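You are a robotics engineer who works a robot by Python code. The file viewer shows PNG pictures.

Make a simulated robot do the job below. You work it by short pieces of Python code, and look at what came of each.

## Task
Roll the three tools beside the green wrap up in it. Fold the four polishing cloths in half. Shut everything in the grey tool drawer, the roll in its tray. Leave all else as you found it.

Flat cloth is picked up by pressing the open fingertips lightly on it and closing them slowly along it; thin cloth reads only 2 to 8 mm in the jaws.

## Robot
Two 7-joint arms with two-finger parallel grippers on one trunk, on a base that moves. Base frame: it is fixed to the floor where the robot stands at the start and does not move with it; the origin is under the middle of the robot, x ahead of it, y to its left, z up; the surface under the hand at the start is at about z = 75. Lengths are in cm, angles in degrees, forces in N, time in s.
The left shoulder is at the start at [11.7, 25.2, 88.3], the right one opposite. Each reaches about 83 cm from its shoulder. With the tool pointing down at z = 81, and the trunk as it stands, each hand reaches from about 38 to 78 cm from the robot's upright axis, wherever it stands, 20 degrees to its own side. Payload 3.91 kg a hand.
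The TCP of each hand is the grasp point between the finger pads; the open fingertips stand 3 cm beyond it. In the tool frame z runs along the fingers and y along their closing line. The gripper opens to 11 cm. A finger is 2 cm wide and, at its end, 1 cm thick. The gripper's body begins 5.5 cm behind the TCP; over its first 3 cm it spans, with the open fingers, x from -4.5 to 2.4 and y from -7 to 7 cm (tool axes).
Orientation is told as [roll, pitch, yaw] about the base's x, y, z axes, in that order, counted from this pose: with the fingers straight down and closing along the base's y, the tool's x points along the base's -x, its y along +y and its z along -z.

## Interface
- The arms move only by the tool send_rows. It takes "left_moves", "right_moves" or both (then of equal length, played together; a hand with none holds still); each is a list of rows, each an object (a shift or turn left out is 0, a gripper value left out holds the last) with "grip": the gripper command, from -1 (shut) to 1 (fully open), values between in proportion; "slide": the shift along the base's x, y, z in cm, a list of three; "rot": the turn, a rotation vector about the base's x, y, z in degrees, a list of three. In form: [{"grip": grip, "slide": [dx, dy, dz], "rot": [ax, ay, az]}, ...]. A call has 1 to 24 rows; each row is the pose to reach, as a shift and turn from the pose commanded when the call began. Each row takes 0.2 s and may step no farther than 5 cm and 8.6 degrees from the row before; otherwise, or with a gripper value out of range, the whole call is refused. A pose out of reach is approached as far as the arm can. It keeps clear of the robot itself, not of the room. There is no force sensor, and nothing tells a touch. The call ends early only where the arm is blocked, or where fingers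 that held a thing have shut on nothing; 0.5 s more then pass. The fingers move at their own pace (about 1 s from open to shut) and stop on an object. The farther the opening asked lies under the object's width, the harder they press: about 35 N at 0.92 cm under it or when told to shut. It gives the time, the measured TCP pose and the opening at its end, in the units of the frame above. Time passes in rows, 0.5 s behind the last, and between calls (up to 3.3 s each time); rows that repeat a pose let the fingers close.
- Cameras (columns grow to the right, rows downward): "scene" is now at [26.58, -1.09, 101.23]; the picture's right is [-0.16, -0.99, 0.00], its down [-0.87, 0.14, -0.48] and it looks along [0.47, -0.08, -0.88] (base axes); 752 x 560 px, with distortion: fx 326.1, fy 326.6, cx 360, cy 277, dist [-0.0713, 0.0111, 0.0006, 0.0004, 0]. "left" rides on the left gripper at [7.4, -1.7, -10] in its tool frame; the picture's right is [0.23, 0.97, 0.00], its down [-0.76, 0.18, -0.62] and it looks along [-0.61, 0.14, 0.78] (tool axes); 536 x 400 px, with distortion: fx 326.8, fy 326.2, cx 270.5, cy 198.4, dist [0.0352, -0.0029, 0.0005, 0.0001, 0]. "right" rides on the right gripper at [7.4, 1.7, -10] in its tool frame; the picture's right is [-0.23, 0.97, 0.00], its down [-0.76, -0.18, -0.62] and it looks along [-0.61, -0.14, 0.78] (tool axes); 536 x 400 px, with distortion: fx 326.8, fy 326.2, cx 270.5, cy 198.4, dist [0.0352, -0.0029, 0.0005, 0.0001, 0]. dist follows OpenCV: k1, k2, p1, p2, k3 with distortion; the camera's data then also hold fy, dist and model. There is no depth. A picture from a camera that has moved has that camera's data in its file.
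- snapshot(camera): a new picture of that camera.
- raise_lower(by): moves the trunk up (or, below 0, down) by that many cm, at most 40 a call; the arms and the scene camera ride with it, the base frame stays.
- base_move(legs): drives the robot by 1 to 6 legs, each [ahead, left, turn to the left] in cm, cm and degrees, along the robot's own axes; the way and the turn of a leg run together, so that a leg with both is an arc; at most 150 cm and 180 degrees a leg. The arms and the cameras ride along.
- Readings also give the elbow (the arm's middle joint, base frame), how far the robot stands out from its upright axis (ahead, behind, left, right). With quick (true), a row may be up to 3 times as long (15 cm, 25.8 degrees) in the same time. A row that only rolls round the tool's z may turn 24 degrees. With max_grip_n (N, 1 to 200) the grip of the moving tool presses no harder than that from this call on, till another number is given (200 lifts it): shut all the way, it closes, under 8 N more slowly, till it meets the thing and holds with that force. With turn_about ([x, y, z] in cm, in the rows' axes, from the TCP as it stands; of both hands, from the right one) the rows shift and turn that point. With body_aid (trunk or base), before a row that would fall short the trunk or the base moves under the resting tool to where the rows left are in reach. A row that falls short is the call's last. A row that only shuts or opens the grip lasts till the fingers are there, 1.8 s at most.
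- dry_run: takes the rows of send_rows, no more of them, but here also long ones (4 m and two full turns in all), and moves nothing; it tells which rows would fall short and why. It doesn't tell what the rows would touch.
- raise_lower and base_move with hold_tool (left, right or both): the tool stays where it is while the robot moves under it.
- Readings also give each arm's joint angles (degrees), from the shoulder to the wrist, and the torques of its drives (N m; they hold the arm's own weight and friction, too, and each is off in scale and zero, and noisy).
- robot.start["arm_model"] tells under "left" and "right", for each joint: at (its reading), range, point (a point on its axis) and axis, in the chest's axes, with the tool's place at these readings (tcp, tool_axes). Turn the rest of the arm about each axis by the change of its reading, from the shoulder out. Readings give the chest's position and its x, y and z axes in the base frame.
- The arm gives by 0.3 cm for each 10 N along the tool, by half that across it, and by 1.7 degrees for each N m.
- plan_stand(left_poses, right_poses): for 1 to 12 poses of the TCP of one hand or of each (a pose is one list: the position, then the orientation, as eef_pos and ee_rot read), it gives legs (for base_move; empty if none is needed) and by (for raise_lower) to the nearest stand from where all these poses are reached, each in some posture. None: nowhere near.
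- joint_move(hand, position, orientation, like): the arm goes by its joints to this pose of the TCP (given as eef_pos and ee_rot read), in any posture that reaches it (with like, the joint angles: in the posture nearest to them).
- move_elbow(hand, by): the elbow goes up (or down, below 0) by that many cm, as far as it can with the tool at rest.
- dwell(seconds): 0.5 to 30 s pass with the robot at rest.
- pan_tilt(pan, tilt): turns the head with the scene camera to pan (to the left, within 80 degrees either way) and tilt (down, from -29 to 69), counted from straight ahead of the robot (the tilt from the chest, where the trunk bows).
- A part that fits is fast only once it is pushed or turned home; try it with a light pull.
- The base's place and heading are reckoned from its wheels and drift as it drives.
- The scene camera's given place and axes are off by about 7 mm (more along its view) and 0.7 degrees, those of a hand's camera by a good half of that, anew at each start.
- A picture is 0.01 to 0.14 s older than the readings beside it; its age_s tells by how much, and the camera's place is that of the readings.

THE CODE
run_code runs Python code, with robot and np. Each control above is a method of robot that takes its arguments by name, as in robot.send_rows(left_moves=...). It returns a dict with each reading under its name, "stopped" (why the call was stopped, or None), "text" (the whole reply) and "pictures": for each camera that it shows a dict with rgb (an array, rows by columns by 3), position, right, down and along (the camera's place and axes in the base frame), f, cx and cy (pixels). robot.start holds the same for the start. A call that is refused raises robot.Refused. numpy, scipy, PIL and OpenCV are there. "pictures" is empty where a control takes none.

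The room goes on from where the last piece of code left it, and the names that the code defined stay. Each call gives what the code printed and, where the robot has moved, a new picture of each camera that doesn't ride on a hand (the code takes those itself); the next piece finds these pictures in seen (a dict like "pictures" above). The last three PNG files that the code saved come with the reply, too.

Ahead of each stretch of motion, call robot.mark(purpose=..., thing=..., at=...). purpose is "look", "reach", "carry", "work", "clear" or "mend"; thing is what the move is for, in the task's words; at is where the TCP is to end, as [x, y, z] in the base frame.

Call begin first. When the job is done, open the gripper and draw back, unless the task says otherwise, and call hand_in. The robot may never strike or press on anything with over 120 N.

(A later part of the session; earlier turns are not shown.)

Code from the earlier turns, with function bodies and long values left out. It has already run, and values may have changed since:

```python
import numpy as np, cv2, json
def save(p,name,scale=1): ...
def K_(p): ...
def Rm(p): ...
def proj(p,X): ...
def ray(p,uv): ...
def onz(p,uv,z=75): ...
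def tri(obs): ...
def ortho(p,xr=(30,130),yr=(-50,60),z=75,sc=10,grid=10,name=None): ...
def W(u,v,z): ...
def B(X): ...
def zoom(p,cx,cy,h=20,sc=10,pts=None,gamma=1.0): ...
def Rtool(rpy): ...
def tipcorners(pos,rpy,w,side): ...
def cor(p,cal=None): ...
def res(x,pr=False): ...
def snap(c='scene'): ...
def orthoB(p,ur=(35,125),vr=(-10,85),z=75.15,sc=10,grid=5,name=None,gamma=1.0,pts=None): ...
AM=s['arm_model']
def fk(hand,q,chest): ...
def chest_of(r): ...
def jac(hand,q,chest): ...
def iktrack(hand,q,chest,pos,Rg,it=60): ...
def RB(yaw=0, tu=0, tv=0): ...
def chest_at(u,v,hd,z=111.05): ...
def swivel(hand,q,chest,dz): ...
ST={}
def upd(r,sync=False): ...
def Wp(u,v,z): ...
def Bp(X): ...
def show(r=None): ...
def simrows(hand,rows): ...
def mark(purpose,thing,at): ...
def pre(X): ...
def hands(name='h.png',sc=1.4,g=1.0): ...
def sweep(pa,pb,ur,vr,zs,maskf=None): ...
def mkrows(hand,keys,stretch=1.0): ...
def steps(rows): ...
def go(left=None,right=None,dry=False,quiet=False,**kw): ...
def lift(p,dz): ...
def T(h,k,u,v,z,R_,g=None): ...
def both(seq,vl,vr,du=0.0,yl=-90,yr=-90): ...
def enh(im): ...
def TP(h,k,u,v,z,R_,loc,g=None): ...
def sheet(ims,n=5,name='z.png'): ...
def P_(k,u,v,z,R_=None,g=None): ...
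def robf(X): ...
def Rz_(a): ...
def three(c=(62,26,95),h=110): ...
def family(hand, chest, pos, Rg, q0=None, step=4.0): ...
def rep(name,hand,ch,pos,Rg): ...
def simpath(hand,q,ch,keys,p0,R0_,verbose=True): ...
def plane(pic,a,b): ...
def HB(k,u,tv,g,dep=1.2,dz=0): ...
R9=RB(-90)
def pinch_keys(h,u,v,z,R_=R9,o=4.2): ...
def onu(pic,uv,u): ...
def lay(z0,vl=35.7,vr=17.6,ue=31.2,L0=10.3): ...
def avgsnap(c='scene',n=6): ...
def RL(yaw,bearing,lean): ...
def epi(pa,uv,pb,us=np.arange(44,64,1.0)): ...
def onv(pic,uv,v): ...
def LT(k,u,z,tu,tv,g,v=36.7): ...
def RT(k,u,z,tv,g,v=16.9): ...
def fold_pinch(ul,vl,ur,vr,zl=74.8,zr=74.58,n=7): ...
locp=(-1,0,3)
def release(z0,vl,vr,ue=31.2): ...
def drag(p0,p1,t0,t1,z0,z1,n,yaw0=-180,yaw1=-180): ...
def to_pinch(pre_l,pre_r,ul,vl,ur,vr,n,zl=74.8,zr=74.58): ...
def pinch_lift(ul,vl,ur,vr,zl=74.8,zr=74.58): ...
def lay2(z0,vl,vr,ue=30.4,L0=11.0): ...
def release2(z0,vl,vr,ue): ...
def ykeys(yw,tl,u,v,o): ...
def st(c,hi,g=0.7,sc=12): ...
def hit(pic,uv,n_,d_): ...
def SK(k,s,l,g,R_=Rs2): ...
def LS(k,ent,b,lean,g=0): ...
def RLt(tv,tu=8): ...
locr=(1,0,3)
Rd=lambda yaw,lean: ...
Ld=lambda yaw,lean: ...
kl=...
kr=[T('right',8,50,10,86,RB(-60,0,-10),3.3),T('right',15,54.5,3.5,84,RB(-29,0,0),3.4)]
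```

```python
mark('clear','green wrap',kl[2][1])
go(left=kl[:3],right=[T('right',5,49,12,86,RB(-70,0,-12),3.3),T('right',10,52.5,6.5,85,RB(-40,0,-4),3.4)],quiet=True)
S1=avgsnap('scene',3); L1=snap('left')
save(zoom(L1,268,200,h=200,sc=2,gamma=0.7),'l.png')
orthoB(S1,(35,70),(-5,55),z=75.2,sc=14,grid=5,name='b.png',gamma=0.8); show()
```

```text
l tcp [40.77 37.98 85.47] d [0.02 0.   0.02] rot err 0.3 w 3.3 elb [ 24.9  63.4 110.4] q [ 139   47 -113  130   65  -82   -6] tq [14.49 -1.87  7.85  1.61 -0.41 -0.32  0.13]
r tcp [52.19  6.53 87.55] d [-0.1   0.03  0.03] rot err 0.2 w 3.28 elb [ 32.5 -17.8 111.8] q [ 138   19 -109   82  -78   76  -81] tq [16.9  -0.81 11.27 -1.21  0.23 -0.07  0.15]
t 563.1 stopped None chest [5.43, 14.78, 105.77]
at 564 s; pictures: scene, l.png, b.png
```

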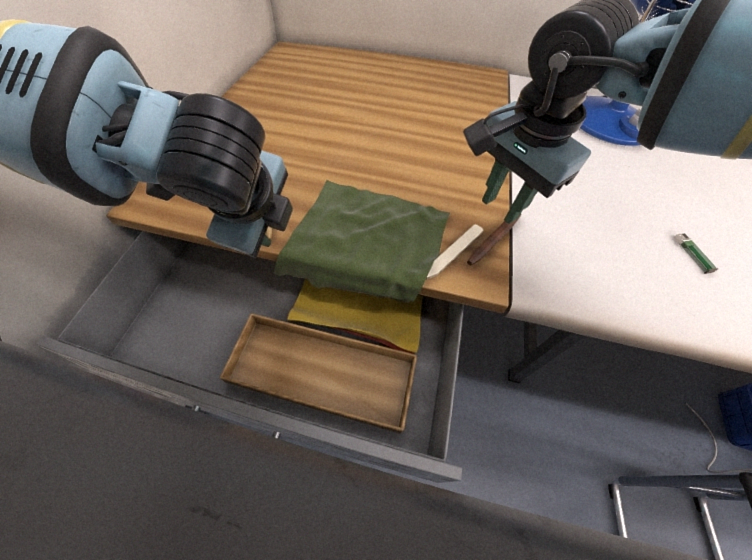

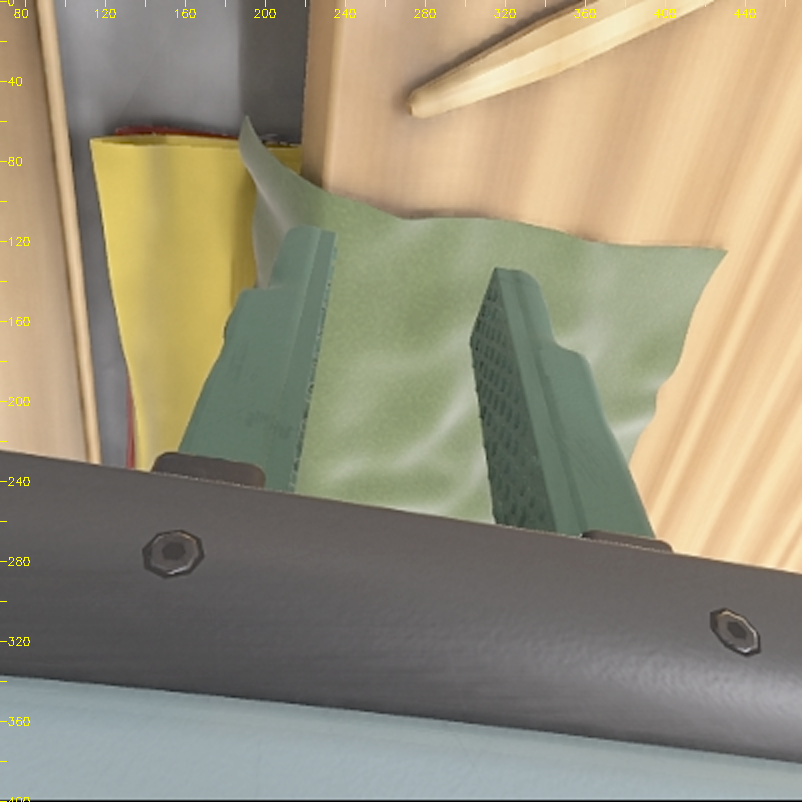

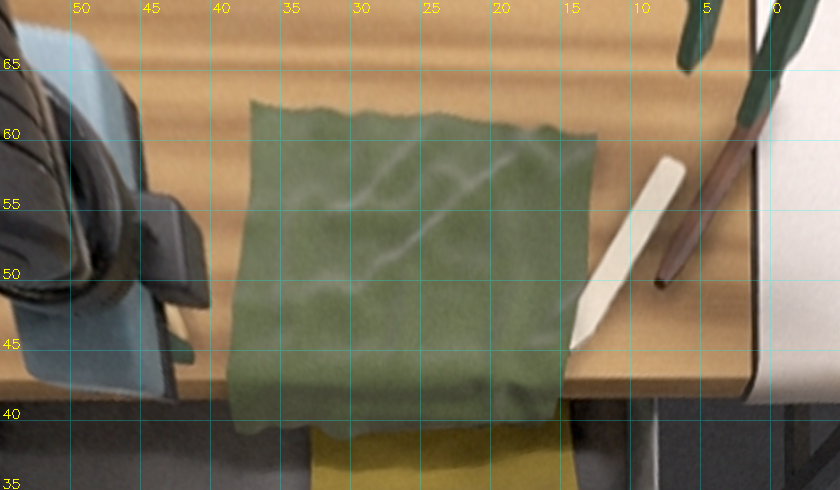

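```python
save(zoom(S1,290,262,h=30,sc=12,gamma=0.7),'s.png')
for px in [(191,58),(200,72),(215,86),(230,95),(250,102),(270,108),(431,125)]:
    print(px, onv(L1,px,38.5), onz(L1,px,75.2))
```

```text
(191, 58) [45.23 38.5  57.47] [[53.09 21.64 75.2 ]]
(200, 72) [43.79 38.5  65.76] [[53.33 20.8  75.2 ]]
(215, 86) [43.32 38.5  71.15] [[53.93 19.78 75.2 ]]
(230, 95) [43.51 38.5  73.72] [[54.68 18.96 75.2 ]]
(250, 102) [44.27 38.5  75.34] [[55.84 18.09 75.2 ]]
(270, 108) [45.08 38.5  76.6 ] [[57.11 17.2  75.2 ]]
(431, 125) [56.9  38.5  79.35] [[72.36  9.78 75.2 ]]
at 564 s; pictures: s.png
```

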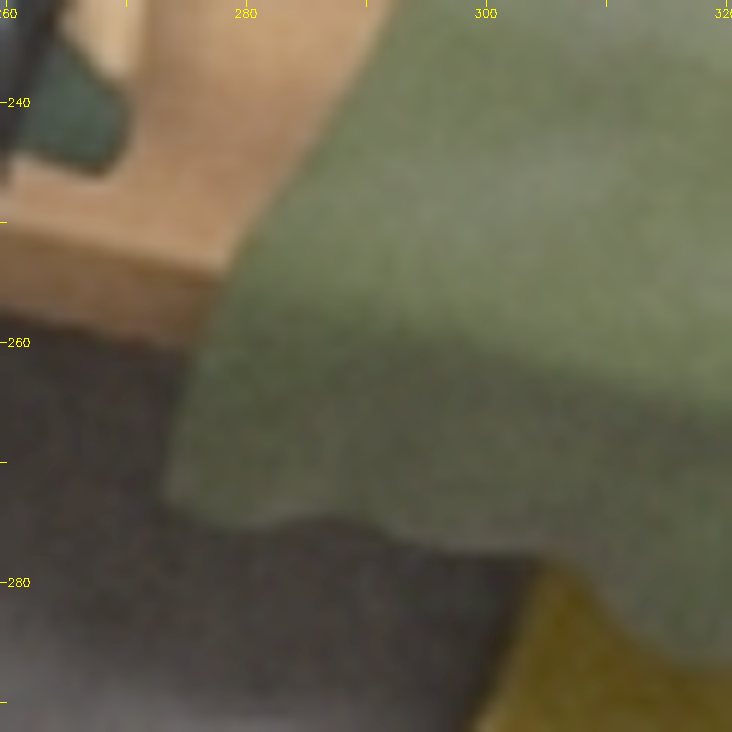

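```python
X,e=tri([(L1,(191,58)),(S1,(273.3,273.3))]); print(Bp(X),e, Bp(L1['position']), Bp(S1['position']))
for px in [(191,58),(230,95),(431,125),(272,52)]: print(px,Bp(onz(L1,px,75.2)[0]))
print(Bp(onz(S1,(278,254),75)[0]),Bp(onz(L1,(230,95),75)[0]))
```

```text
[41.58 40.15 70.89] [array([-0.1, -0. ]), array([ 0., -0.])] [35.11 43.06 94.73] [ 14.49  17.27 118.35]
(191, 58) [40.41 40.67 75.2 ]
(230, 95) [42.92 38.82 75.2 ]
(431, 125) [62.78 37.27 75.2 ]
(272, 52) [45.37 41.55 75.2 ]
[43.05 38.99 75.  ] [43.   38.78 75.  ]
at 564 s; pictures: none, as the robot has not moved
```

```python
y0=-185.3
kl=[TP('left',7,50.5,33,84.5,RL(-138,-5,20),locp,8),TP('left',14,58.3,26,80.3,RL(-181,-4,20),locp,11),TP('left',17,59.6,25.0,77.3,Ld(y0,20),locp,11),TP('left',19,59.7,24.9,75.9,Ld(y0,20),locp,11),TP('left',21,59.7,24.9,74.97,Ld(y0,20),locp,11)]
kr=[T('right',6,54.5,3.5,83,RB(-29,0,0),3.4)]
simrows('left',mkrows('left',kl))
mark('reach','green wrap',kl[-1][1])
go(left=kl,right=kr)
S1=avgsnap('scene',2); L1=snap('left'); R1=avgsnap('right',2)
save(zoom(L1,268,200,h=200,sc=2,gamma=0.7),'l.png'); orthoB(lift(R1,0.5),(42,68),(-6,20),z=75.8,sc=30,grid=2,name='r.png',gamma=0.8);
```

```text
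left sim: rows 21 step 2.0 cm 7.5 deg err 0.0 max elbow v 63.3 min z 106 limit margin 16 end q [ 127.   16. -112.   73.   83.  -59. -124.]
l tcp [59.58 24.91 78.58] d [-0.03  0.    0.18] rot err 0.4 w 10.98 elb [ 33.6  47.6 105.7] q [ 127   16 -112   73   82  -59 -123] tq [19.51  0.69  7.27  0.22 -0.2   0.09  0.08]
r tcp [54.47  3.54 85.6 ] d [-0.03  0.04  0.07] rot err 0.2 w 3.28 elb [ 32.8 -18.  109.6] q [ 134   20 -108   73  -76   79 -100] tq [17.98 -1.13 10.59 -0.81  0.28 -0.01  0.17]
t 568.0 stopped None chest [5.42, 14.78, 105.75]
at 568 s; pictures: scene, l.png, r.png
```

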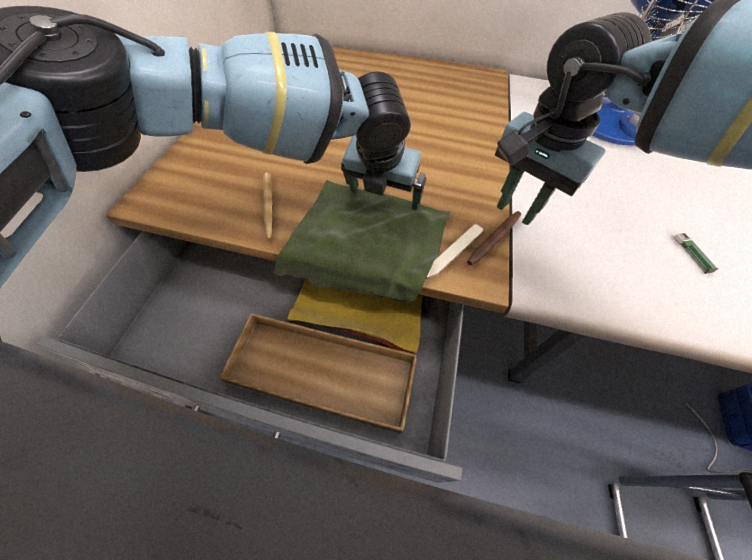

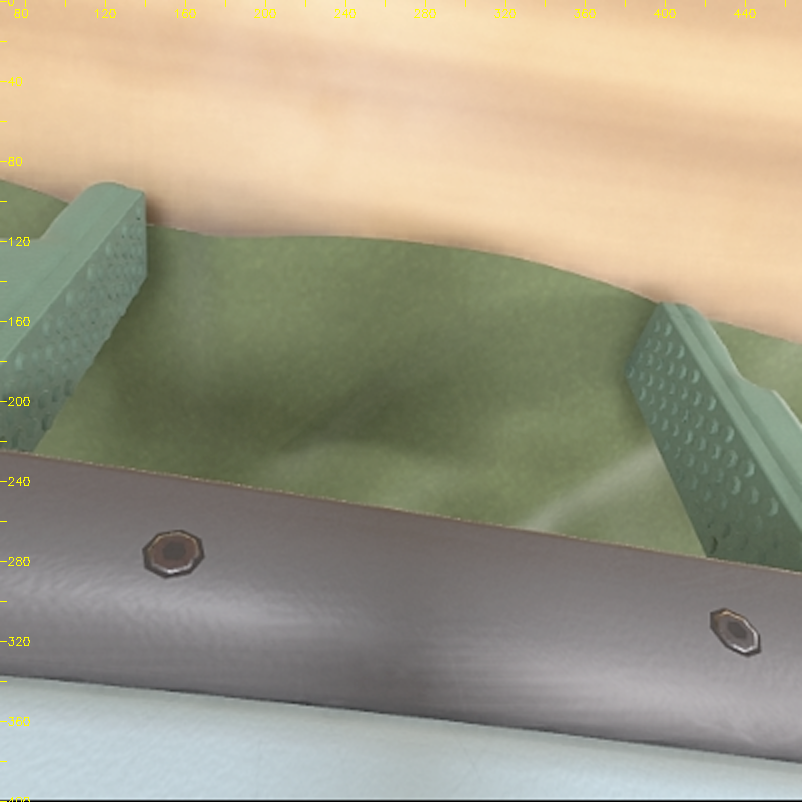

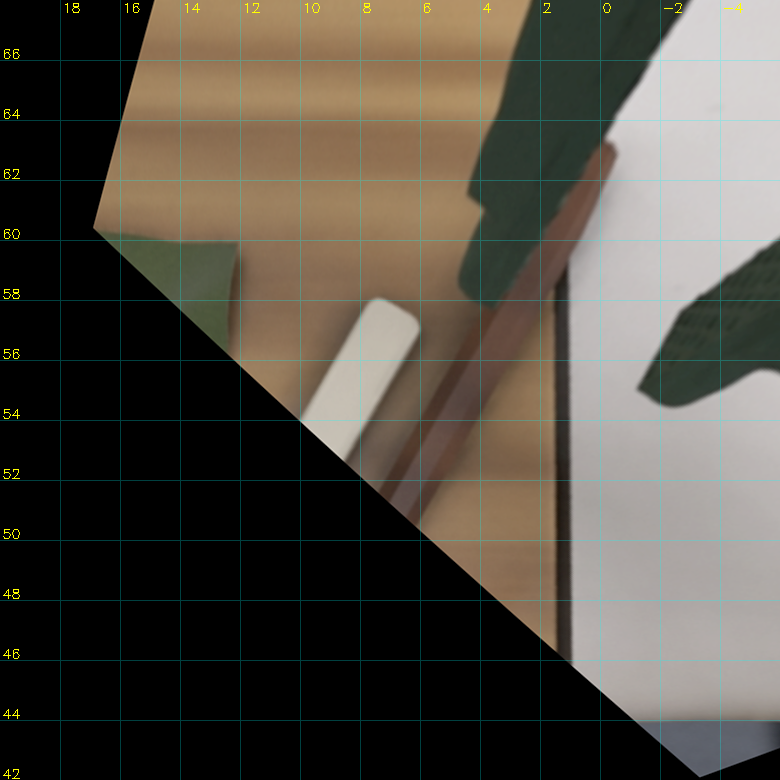

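```python
kl=drag((59.7,24.9),(63.5,27.0),20,21,74.92,74.92,9,y0,-180)
mark('work','green wrap',kl[-1][1])
go(left=kl)
S1=avgsnap('scene',4); L1=snap('left')
orthoB(S1,(35,70),(-5,55),z=75.2,sc=16,grid=5,name='b.png',gamma=0.8); save(enh(zoom(S1,*proj(S1,Wp(44,27,75))[0],h=85,sc=5,gamma=0.8)),'s.png')
```

```text
l tcp [63.32 26.91 78.53] d [-0.04 -0.09  0.18] rot err 0.3 w 11.0 elb [ 33.9  46.3 104.5] q [ 125   14 -110   62   84  -59 -127] tq [19.58  0.83  6.34  0.15 -0.31 -0.02  0.06]
r tcp [54.47  3.54 85.59] d [-0.03  0.04  0.06] rot err 0.2 w 3.28 elb [ 32.8 -18.  109.6] q [ 134   20 -108   73  -76   79 -100] tq [18.05 -1.22 10.87 -0.61  0.2  -0.05  0.19]
t 570.4 stopped None chest [5.41, 14.78, 105.75]
at 571 s; pictures: scene, b.png, s.png
```

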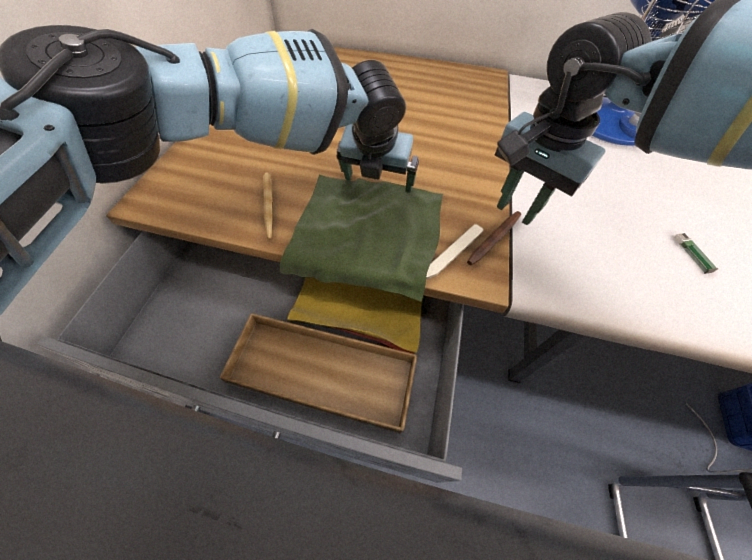

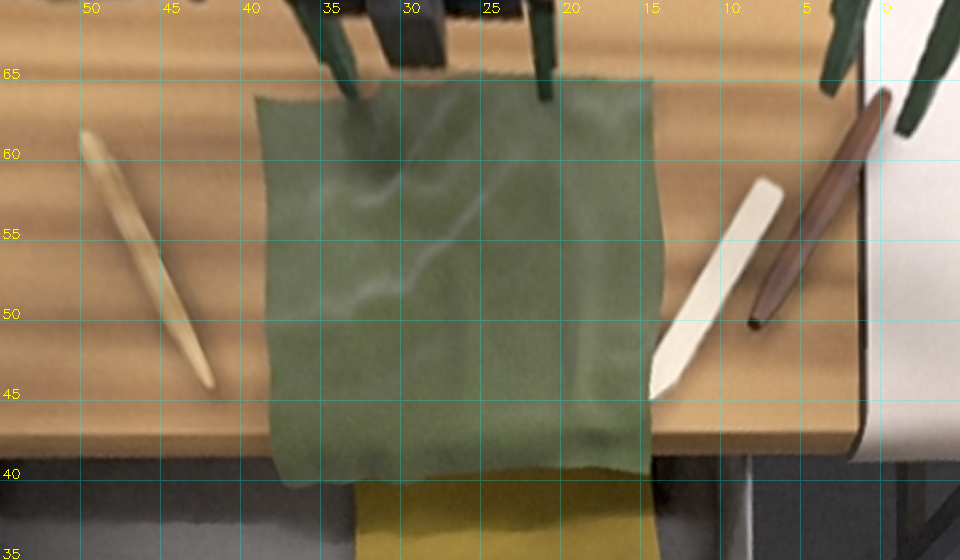

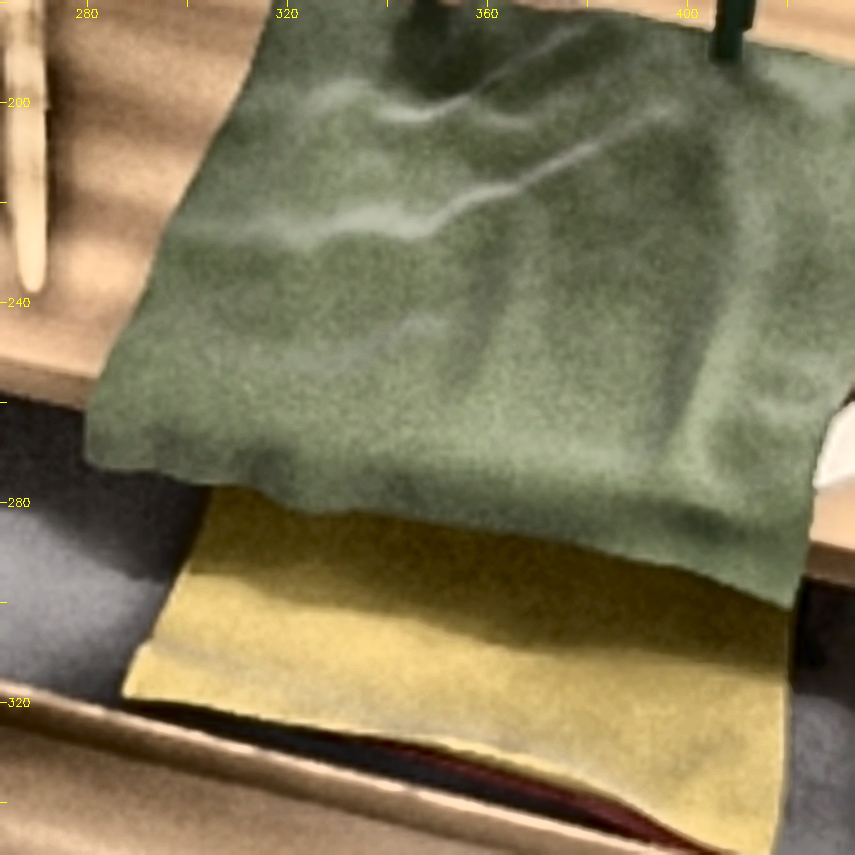

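```python
L1=avgsnap('left',2); save(L1['rgb'],'l.png',2)
orthoB(L1,(56,70),(16,38),z=75.2,sc=36,grid=1,name='b.png',gamma=0.8);
Rm=Rtool(ST['left_ee_rot']); p=np.array(ST['left_eef_pos'])
for s in(-1,1): print(Bp(p+Rm@np.array([-1,6*s,3])))
```

```text
[63.47 32.89 75.34]
[63.45 20.89 75.4 ]
at 571 s; pictures: l.png, b.png
```

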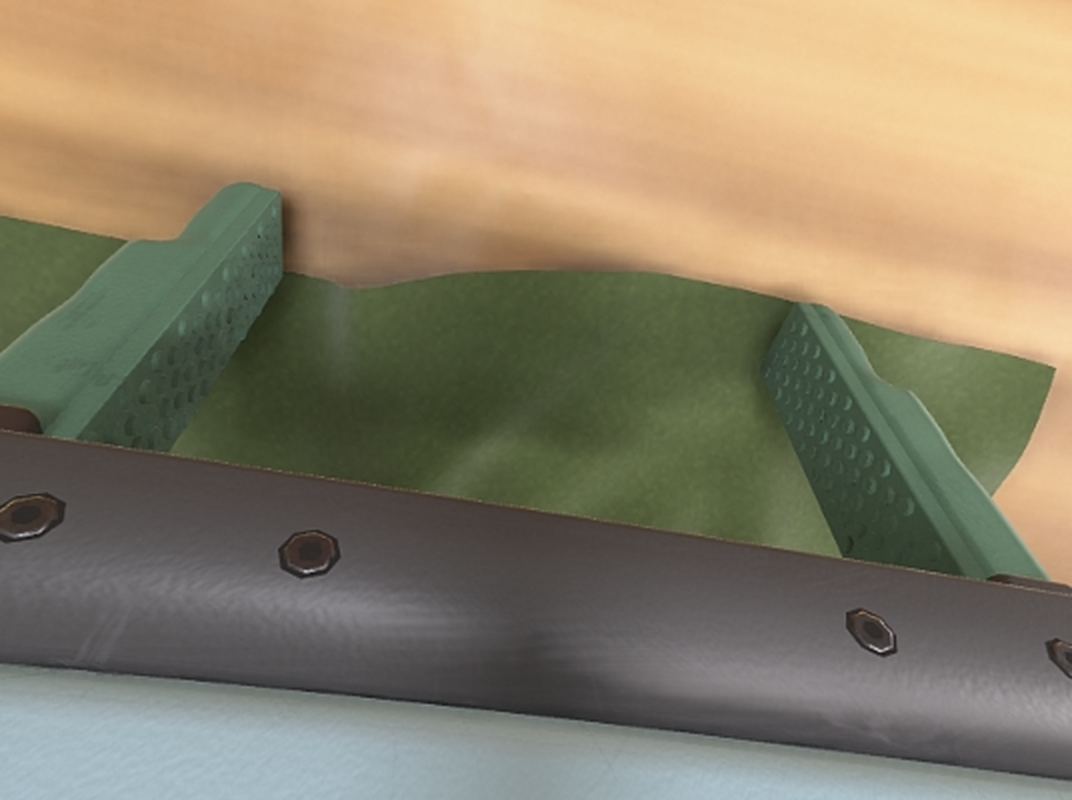

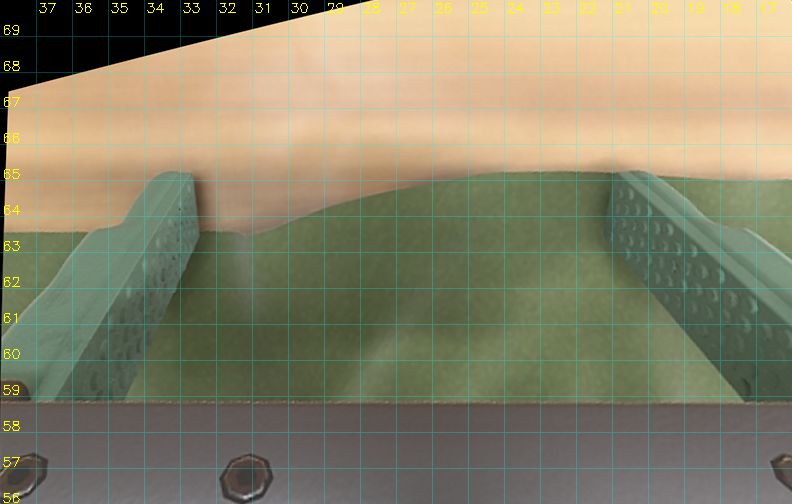

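```python
locl=(-1,-6,3)
Rl=RB(-180,-3.0,-10)
print(B(Rl@np.array([0,-6,0])))
kl=[TP('left',2,63.2,33.4,76.2,RB(-180,-1.5,-18),locl,11),TP('left',4,61.9,34.8,76.1,RB(-180,-3,-12),locl,11),TP('left',7,61.6,35.2,74.85,Rl,locl,11),TP('left',8,61.6,35.2,74.85,Rl,locl,11),TP('left',13,63.4,35.2,74.85,Rl,locl,11)]
simrows('left',mkrows('left',kl))
```

```text
[ 0.05  5.99 -0.31]
left sim: rows 13 step 0.9 cm 3.3 deg err 0.0 max elbow v 47.5 min z 103 limit margin 27 end q [ 122.   12. -105.   47.   96.  -68. -145.]
at 571 s; pictures: none, as the robot has not moved
```

```python
mark('mend','green wrap',kl[-1][1])
go(left=kl)
S1=avgsnap('scene',4); L1=snap('left')
orthoB(S1,(35,70),(-5,55),z=75.2,sc=16,grid=5,name='b.png',gamma=0.8); save(enh(zoom(S1,*proj(S1,Wp(44,27,75))[0],h=85,sc=5,gamma=0.8)),'s.png')
```

```text
l tcp [63.72 29.34 78.69] d [-0.09 -0.02  0.14] rot err 0.3 w 11.0 elb [ 33.9  45.1 103. ] q [ 122   12 -104   48   95  -69 -144] tq [21.12  0.08  5.74  0.57  0.01  0.26  0.09]
r tcp [54.47  3.54 85.58] d [-0.03  0.04  0.05] rot err 0.2 w 3.28 elb [ 32.8 -18.  109.6] q [ 134   20 -108   73  -76   79 -100] tq [18.33 -1.35 10.68 -0.47  0.24  0.04  0.16]
t 573.4 stopped None chest [5.42, 14.76, 105.74]
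Traceback (most recent call last):
  File "code197", line 3, in <module>
    S1=avgsnap('scene',4); L1=snap('left')
  File "code115", line 2, in avgsnap
    ps=[snap(c) for _ in range(n)]; q=dict(ps[-1]); q['rgb']=np.mean([x['rgb'] for x in ps],0).round().astype(np.uint8); return q
        ~~~~^^^
  File "code11", line 5, in snap
    p=robot.snapshot(camera=c)['pictures'][c]; p['cam']=c; q=cor(p); q['raw']=p; return q
                                                             ~~~^^^
  File "code10", line 8, in cor
    R_=Rm(p); q=dict(p)
TypeError: 'numpy.ndarray' object is not callable
at 574 s; pictures: scene
```

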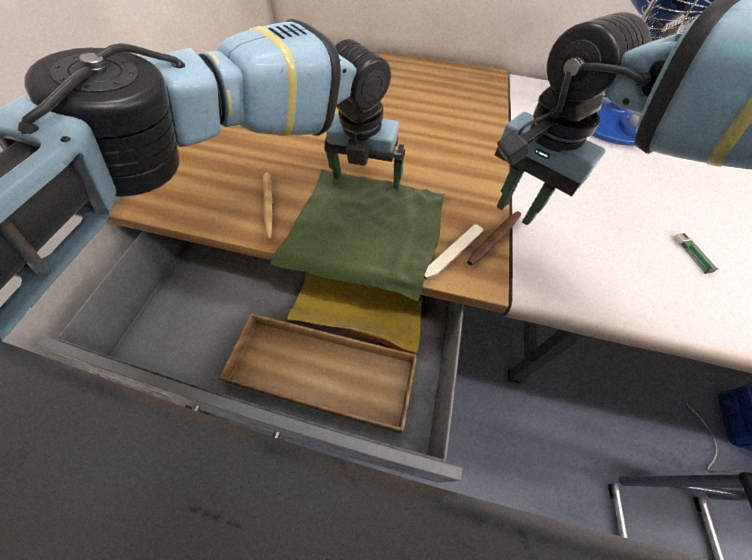

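```python
def Rm(p): return np.array([p['right'],p['down'],p['along']],float)
S1=avgsnap('scene',6); R1=avgsnap('right',2)
orthoB(S1,(35,70),(-5,55),z=75.2,sc=16,grid=5,name='b.png',gamma=0.8); 
a=orthoB(S1,(42,66),(-4,18),z=75.7,sc=30,grid=2,gamma=0.8); b=orthoB(S1,(42,66),(37,55),z=75.7,sc=30,grid=2,gamma=0.8); sheet([b,a],2,'c.png')
```

```text
at 574 s; pictures: b.png, c.png
```

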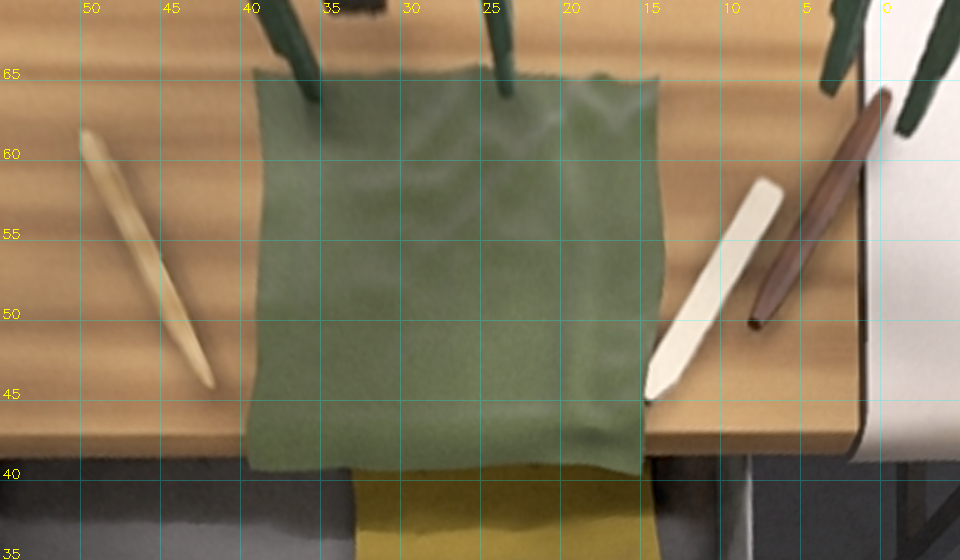

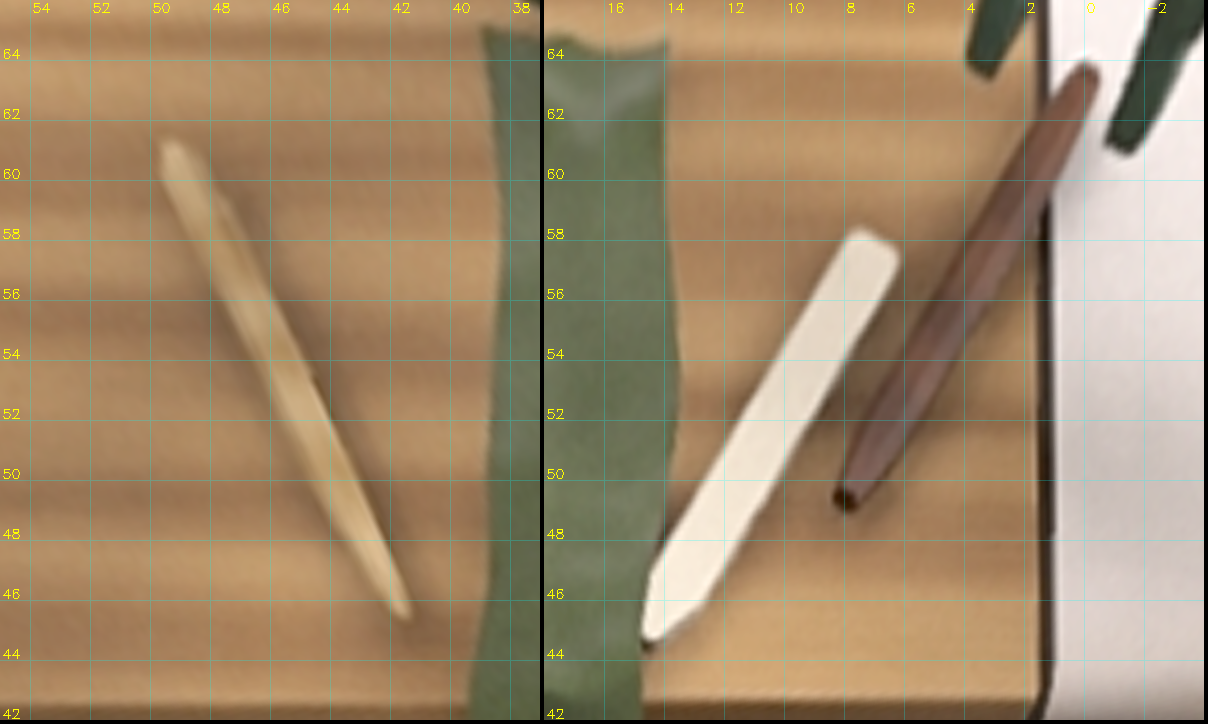

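```python
Rli=RB(-153.5); Rda=RB(-29.2)
kl=[P_(3,63.2,30,81.8,RB(-179,-2,-9),10.5),P_(9,57,40.5,85,RB(-161,0,-3),5.5),P_(13,53.6,45.2,82.8,Rli,3.6),P_(17,53.4,45.45,78.55,Rli,3.6)]
kr=[P_(8,54.5,3.5,85.53,Rda,3.3),P_(13,56.7,3.05,81.5,Rda,3.2),P_(17,56.85,3.05,77.85,Rda,3.2)]
for h,k in(('left',kl),('right',kr)): simrows(h,mkrows(h,k))
mark('reach','dark and light tools',kr[-1][1])
go(left=kl,right=kr)
R1=snap('right'); L1=snap('left'); sheet([zoom(x_,268,150,h=150,sc=2,gamma=0.75) for x_ in(L1,R1)],2,'h.png')
```

```text
left sim: rows 17 step 2.6 cm 4.1 deg err 0.0 max elbow v 60.9 min z 103 limit margin 28 end q [ 127.   41. -108.   79.   96.  -75. -117.]
right sim: rows 17 step 1.2 cm 0.0 deg err 0.0 max elbow v -15.8 min z 105 limit margin 36 end q [ 125.   16. -110.   63.  -79.   74. -106.]
l tcp [53.34 45.48 78.56] d [-0.06  0.03  0.01] rot err 0.2 w 3.61 elb [ 27.8  60.8 105.7] q [ 128   41 -110   79   97  -74 -117] tq [18.95 -0.21  8.67  0.14 -0.05 -0.04  0.18]
r tcp [56.79  3.14 77.88] d [-0.06  0.09  0.03] rot err 0.3 w 3.28 elb [ 33.7 -15.8 105.2] q [ 126   16 -111   63  -78   73 -106] tq [18.84 -0.8  10.28 -0.19  0.22  0.01  0.17]
t 577.4 stopped None chest [5.46, 14.76, 105.65]
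at 577 s; pictures: scene, h.png
```

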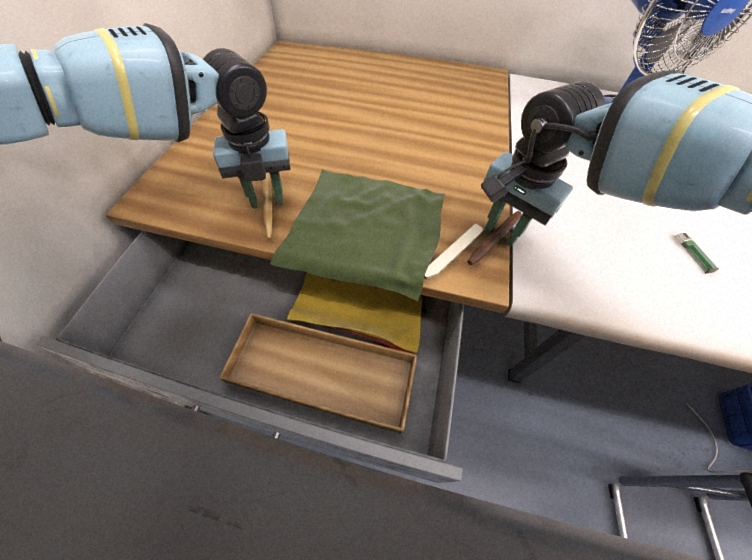

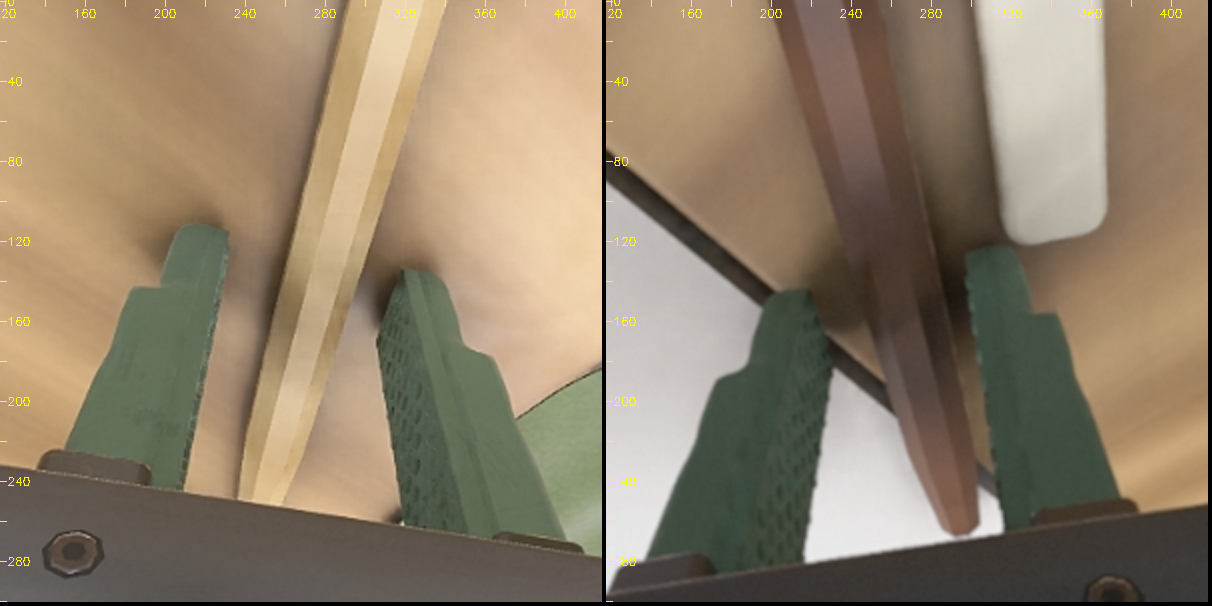

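```python
mark('reach','dark and light tools',Wp(57,3.3,77.85))
go(left=[P_(4,53.4,45.45,78.55,Rli,0),P_(6,53.4,45.45,78.55,Rli,0)],right=[P_(4,57.0,3.3,77.85,Rda,0),P_(6,57.0,3.3,77.85,Rda,0)],max_grip_n=12)
assert 1.0<ST['left_width']<1.7 and 1.2<ST['right_width']<1.9
kr=[P_(3,56.6,3.8,81.5,RB(-30)),P_(9,51.5,15,83.5,RB(-62)),P_(15,47.7,24.8,81.3,RB(-88)),P_(19,47.5,25.7,78.1,R9)]
kl=[P_(4,53.4,45.6,82,RB(-152)),P_(19,54.5,47,85,RB(-112))]
for h,k in(('left',kl),('right',kr)): simrows(h,mkrows(h,k))
mark('carry','dark tool',kr[-1][1])
go(left=kl,right=kr)
S1=avgsnap('scene',2);R1=snap('right'); L1=snap('left'); sheet([zoom(x_,268,200,h=200,sc=1.5,gamma=0.75) for x_ in(L1,R1)],2,'h.png'); orthoB(S1,(35,70),(-5,55),z=75.8,sc=16,grid=5,name='b.png',gamma=0.8);
```

```text
l tcp [53.39 45.47 78.54] d [-0.01  0.02 -0.01] rot err 0.2 w 1.43 elb [ 27.8  60.6 105.7] q [ 128   41 -110   79   97  -74 -117] tq [19.6  -0.33  7.91  0.86 -0.07 -0.06  0.09]
r tcp [56.93  3.32 77.89] d [-0.07  0.02  0.04] rot err 0.2 w 1.6 elb [ 33.8 -15.5 105.1] q [ 126   15 -111   62  -78   73 -106] tq [18.75 -1.22  9.51 -0.64  0.24  0.    0.25]
t 580.0 stopped None chest [5.46, 14.77, 105.65]
left sim: rows 19 step 1.0 cm 3.5 deg err 0.0 max elbow v 61.1 min z 106 limit margin 35 end q [ 135.   41. -110.   77.  101.  -80.  -79.]
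right sim: rows 19 step 2.6 cm 6.9 deg err 0.0 max elbow v -0.1 min z 106 limit margin 12 end q [ 128.  -11. -114.   58.  -73.   72.  -24.]
l tcp [54.5  46.98 85.05] d [-0.   -0.02  0.05] rot err 0.1 w 1.43 elb [ 27.4  60.8 108.8] q [ 134   41 -110   77  101  -80  -79] tq [19.9  -1.88  8.52  0.36  0.01 -0.09  0.09]
r tcp [47.5  25.74 78.04] d [ 0.    0.04 -0.06] rot err 0.2 w 1.6 elb [ 33.   -0.1 105.6] q [ 127  -11 -113   58  -74   72  -24] tq [16.89 -0.98  9.01 -1.35  0.28  0.1   0.2 ]
t 584.4 stopped None chest [5.45, 14.77, 105.7]
at 584 s; pictures: scene, h.png, b.png
```

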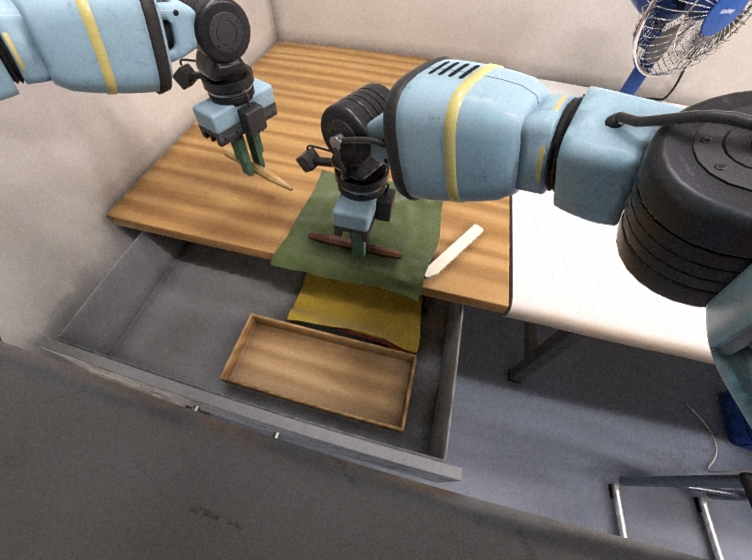

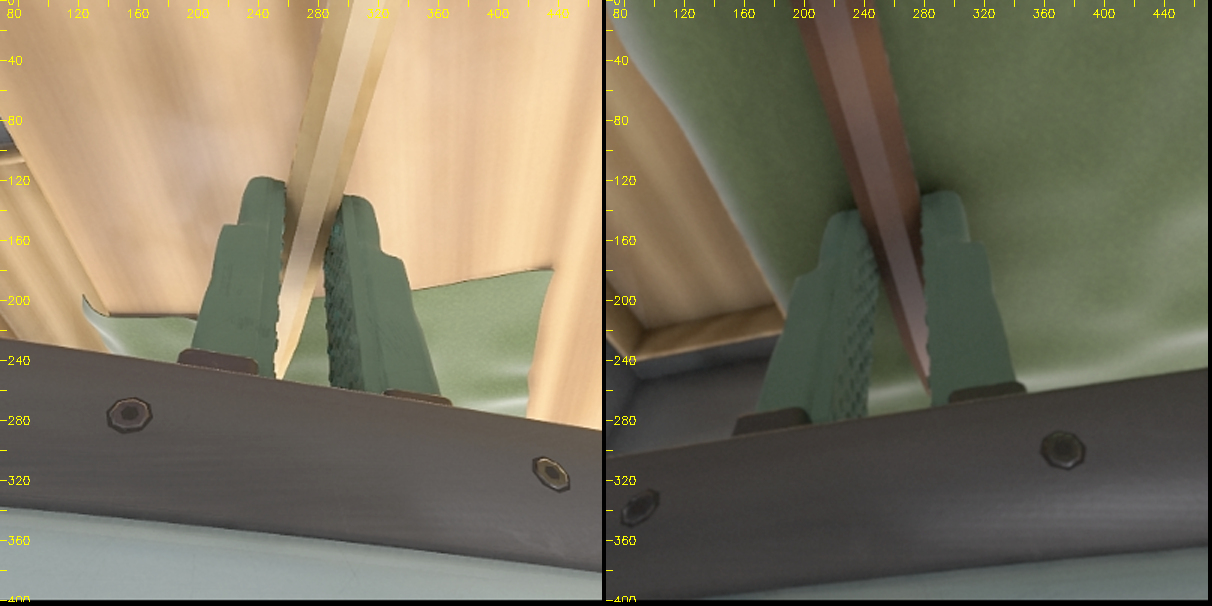

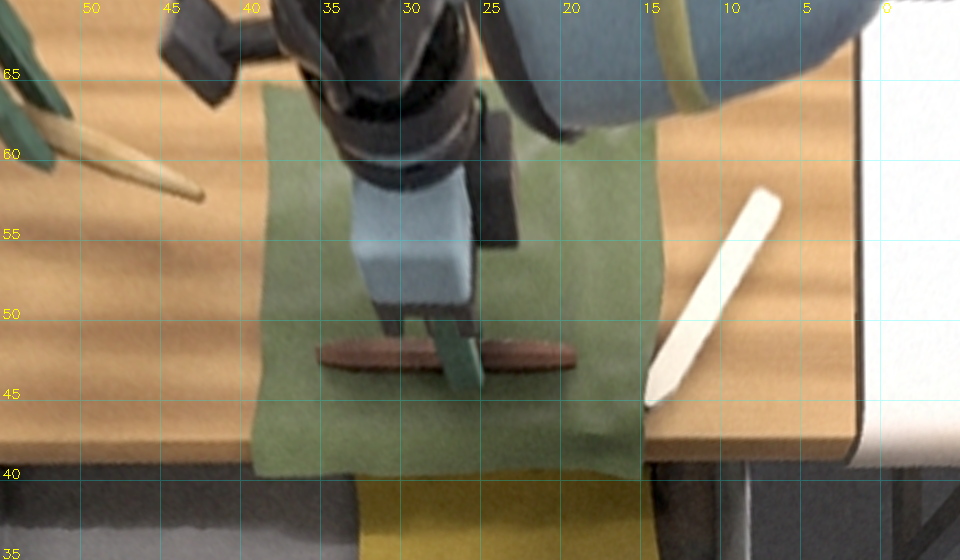

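```python
Rwh=RB(-29.7)
kr=[P_(2,47.5,25.7,78.05,R9,2.6),P_(5,47.6,25.0,81.3,RB(-88),3.0),P_(12,50.3,13,82.8,RB(-40),3.2),P_(15,51.05,10.6,81,Rwh,3.2),P_(18,51.1,10.45,77.75,Rwh,3.2)]
kl=[P_(6,54.5,46,85,RB(-109)),P_(13,54,35,83.5,RB(-95)),P_(18,53.85,27.2,81.2,R9),P_(21,53.85,26.6,78.72,R9)]
for h,k in(('left',kl),('right',kr)): simrows(h,mkrows(h,k))
mark('carry','light tool',kl[-1][1])
go(left=kl,right=kr)
S1=avgsnap('scene',2);R1=snap('right'); L1=snap('left'); sheet([zoom(x_,268,200,h=200,sc=1.5,gamma=0.75) for x_ in(L1,R1)],2,'h.png'); orthoB(S1,(35,70),(-5,55),z=75.8,sc=16,grid=5,name='b.png',gamma=0.8);
```

```text
left sim: rows 21 step 2.0 cm 2.5 deg err 0.0 max elbow v 60.8 min z 106 limit margin 35 end q [ 128.   17. -111.   72.  101.  -73.  -38.]
right sim: rows 18 step 2.3 cm 8.9 deg err 0.0 max elbow v -0.2 min z 106 limit margin 12 end q [ 127.   12. -111.   75.  -80.   72.  -90.]
l tcp [53.85 26.57 78.77] d [-0.   -0.03  0.05] rot err 0.2 w 1.43 elb [ 33.5  48.1 106.6] q [ 129   17 -112   72  102  -72  -38] tq [20.76  0.69  7.79  0.24 -0.04 -0.03  0.16]
r tcp [51.12 10.51 77.76] d [0.02 0.06 0.01] rot err 0.1 w 3.28 elb [ 34.1 -13.5 106. ] q [ 128   12 -111   75  -80   72  -90] tq [17.94 -1.13 10.33 -0.1   0.24  0.01  0.19]
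t 589.3 stopped None chest [5.45, 14.76, 105.65]
at 589 s; pictures: scene, h.png, b.png
```

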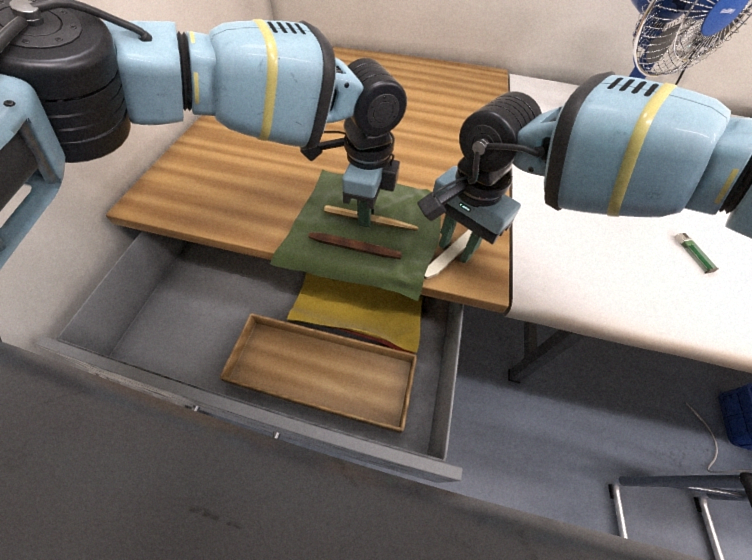

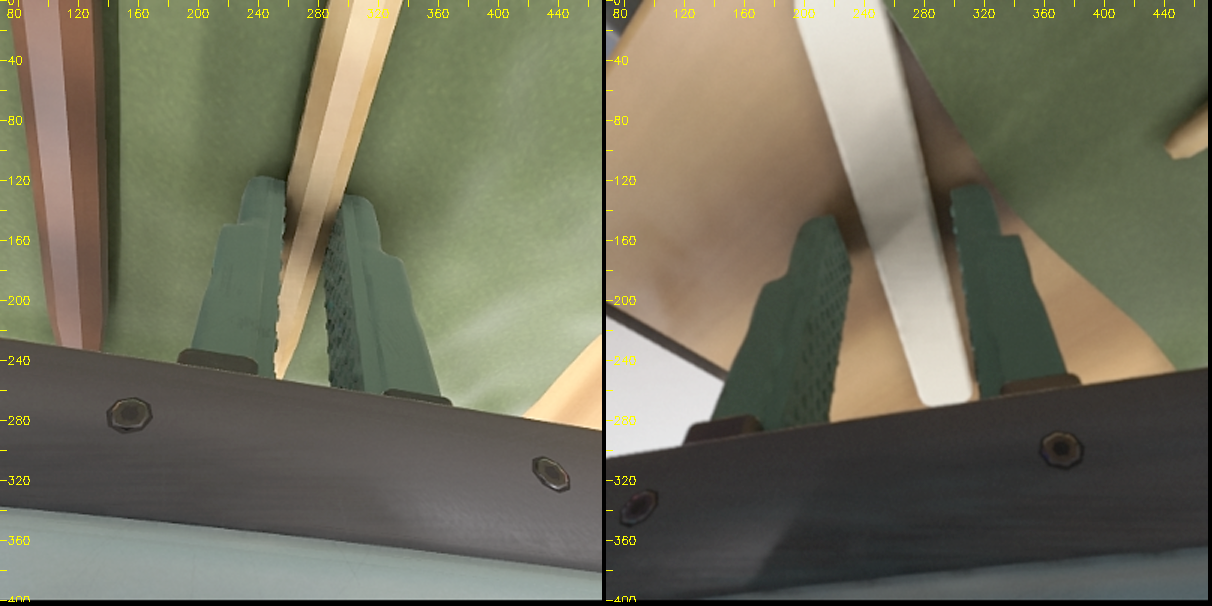

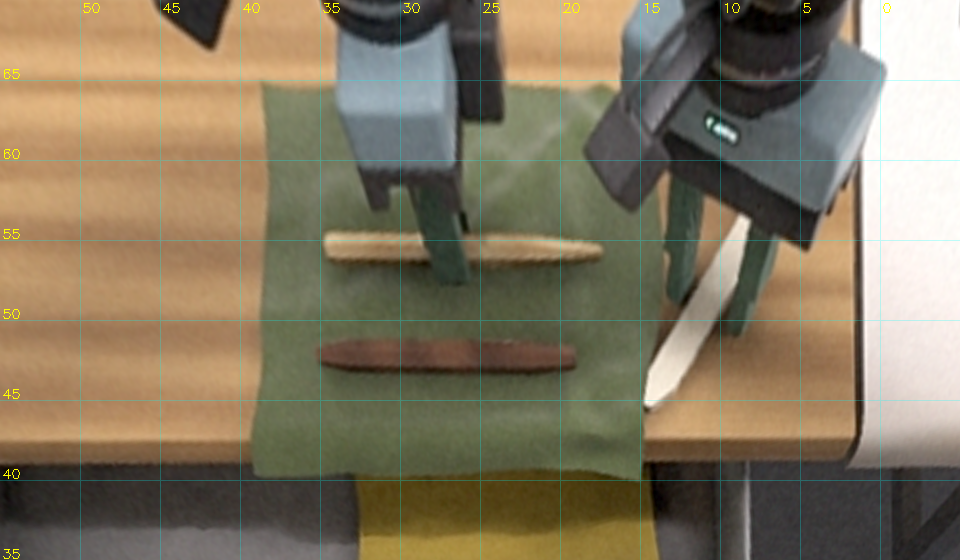

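```python
mark('reach','white tool',Wp(51.15,10.55,77.75))
go(left=[P_(2,53.85,26.6,78.72,R9,2.5),P_(6,53.6,27.5,82.5,RB(-90,0,-2),3.2)],right=[P_(4,51.15,10.55,77.75,Rwh,0),P_(6,51.15,10.55,77.75,Rwh,0)],max_grip_n=12)
assert 1.6<ST['right_width']<2.2
kl=[T('left',5,49.5,35,82.5,RB(-90,2,-14),3.5),T('left',12,41,38,81,RB(-90,4,-38),3.5),T('left',19,38,37.2,76,RB(-90,3,-56),3.5)]
kr=[P_(4,51.3,10.0,81.3,RB(-30)),P_(10,51,17,82.8,RB(-62)),P_(16,50.8,25.6,81.3,RB(-89)),P_(20,50.8,26.5,77.95,R9)]
for h,k in(('left',kl),('right',kr)): simrows(h,mkrows(h,k))
```

```text
l tcp [53.54 27.44 82.56] d [-0.06 -0.06  0.06] rot err 0.3 w 3.02 elb [ 32.8  49.9 108.7] q [ 133   20 -111   78  101  -74  -36] tq [21.17  0.56  7.99 -0.28 -0.13 -0.06  0.15]
r tcp [51.14 10.58 77.76] d [-0.01  0.03  0.01] rot err 0.1 w 1.93 elb [ 34.1 -13.4 106. ] q [ 128   12 -111   74  -80   72  -90] tq [17.88 -1.   10.87 -0.35  0.24  0.04  0.2 ]
t 591.8 stopped None chest [5.44, 14.76, 105.65]
left sim: rows 19 step 2.2 cm 3.7 deg err 1.8 max elbow v 64.6 min z 103 limit margin 1 end q [ 125.   44. -135.  143.    2.  -93.   31.]
right sim: rows 20 step 1.8 cm 7.0 deg err 0.0 max elbow v 3.0 min z 104 limit margin 6 end q [ 124.  -17. -112.   42.  -73.   76.  -33.]
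at 592 s; pictures: scene
```

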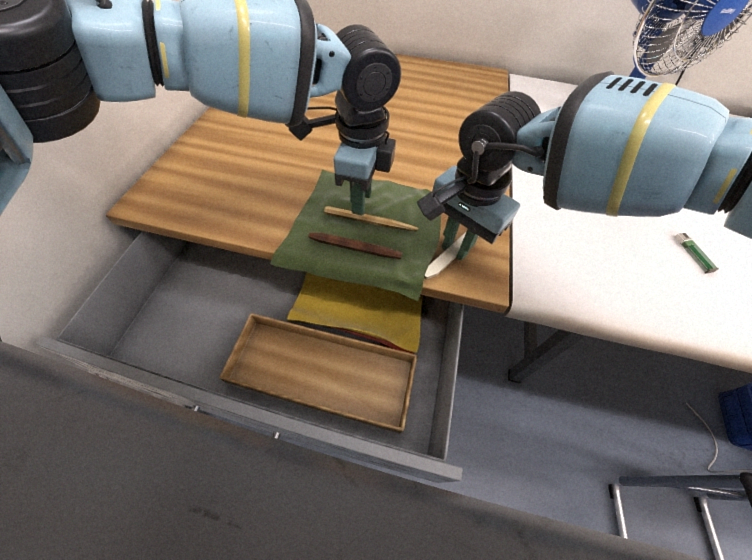

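```python
kl=[T('left',5,50,35,82.5,RB(-90,2,-14),3.8),T('left',12,44,38,82,RB(-90,5,-34),4.5),T('left',19,41.8,37.2,79.3,RB(-90,3,-49),4.5)]
e,ev=simrows('left',mkrows('left',kl)); assert e<0.5 and ev<66.6
mark('carry','white tool',kr[-1][1])
go(left=kl,right=kr)
S1=avgsnap('scene',3);R1=snap('right'); L1=avgsnap('left',2); sheet([zoom(x_,268,200,h=200,sc=2,gamma=0.75) for x_ in(L1,R1)],2,'h.png'); orthoB(S1,(35,70),(-5,55),z=75.8,sc=16,grid=5,name='b.png',gamma=0.8);
```

```text
left sim: rows 19 step 2.2 cm 3.1 deg err 0.0 max elbow v 64.0 min z 107 limit margin 3 end q [ 135.   47. -128.  141.   22.  -81.   22.]
l tcp [39.55 37.03 81.59] d [ 0.01 -0.02  0.05] rot err 0.4 w 4.34 elb [ 24.6  64.3 106.5] q [ 132   49 -125  141   22  -82   19] tq [13.2   0.18  6.82  2.98 -0.57 -0.32  0.09]
r tcp [50.75 26.54 77.92] d [-0.05  0.04 -0.03] rot err 0.1 w 1.93 elb [ 31.9   2.3 100.2] q [116 -15 -92  42 -95  84 -32] tq [17.59 -1.76  7.64  2.31  0.17 -0.01  0.26]
t 596.8 stopped None chest [5.45, 14.76, 105.67]
at 597 s; pictures: scene, h.png, b.png
```

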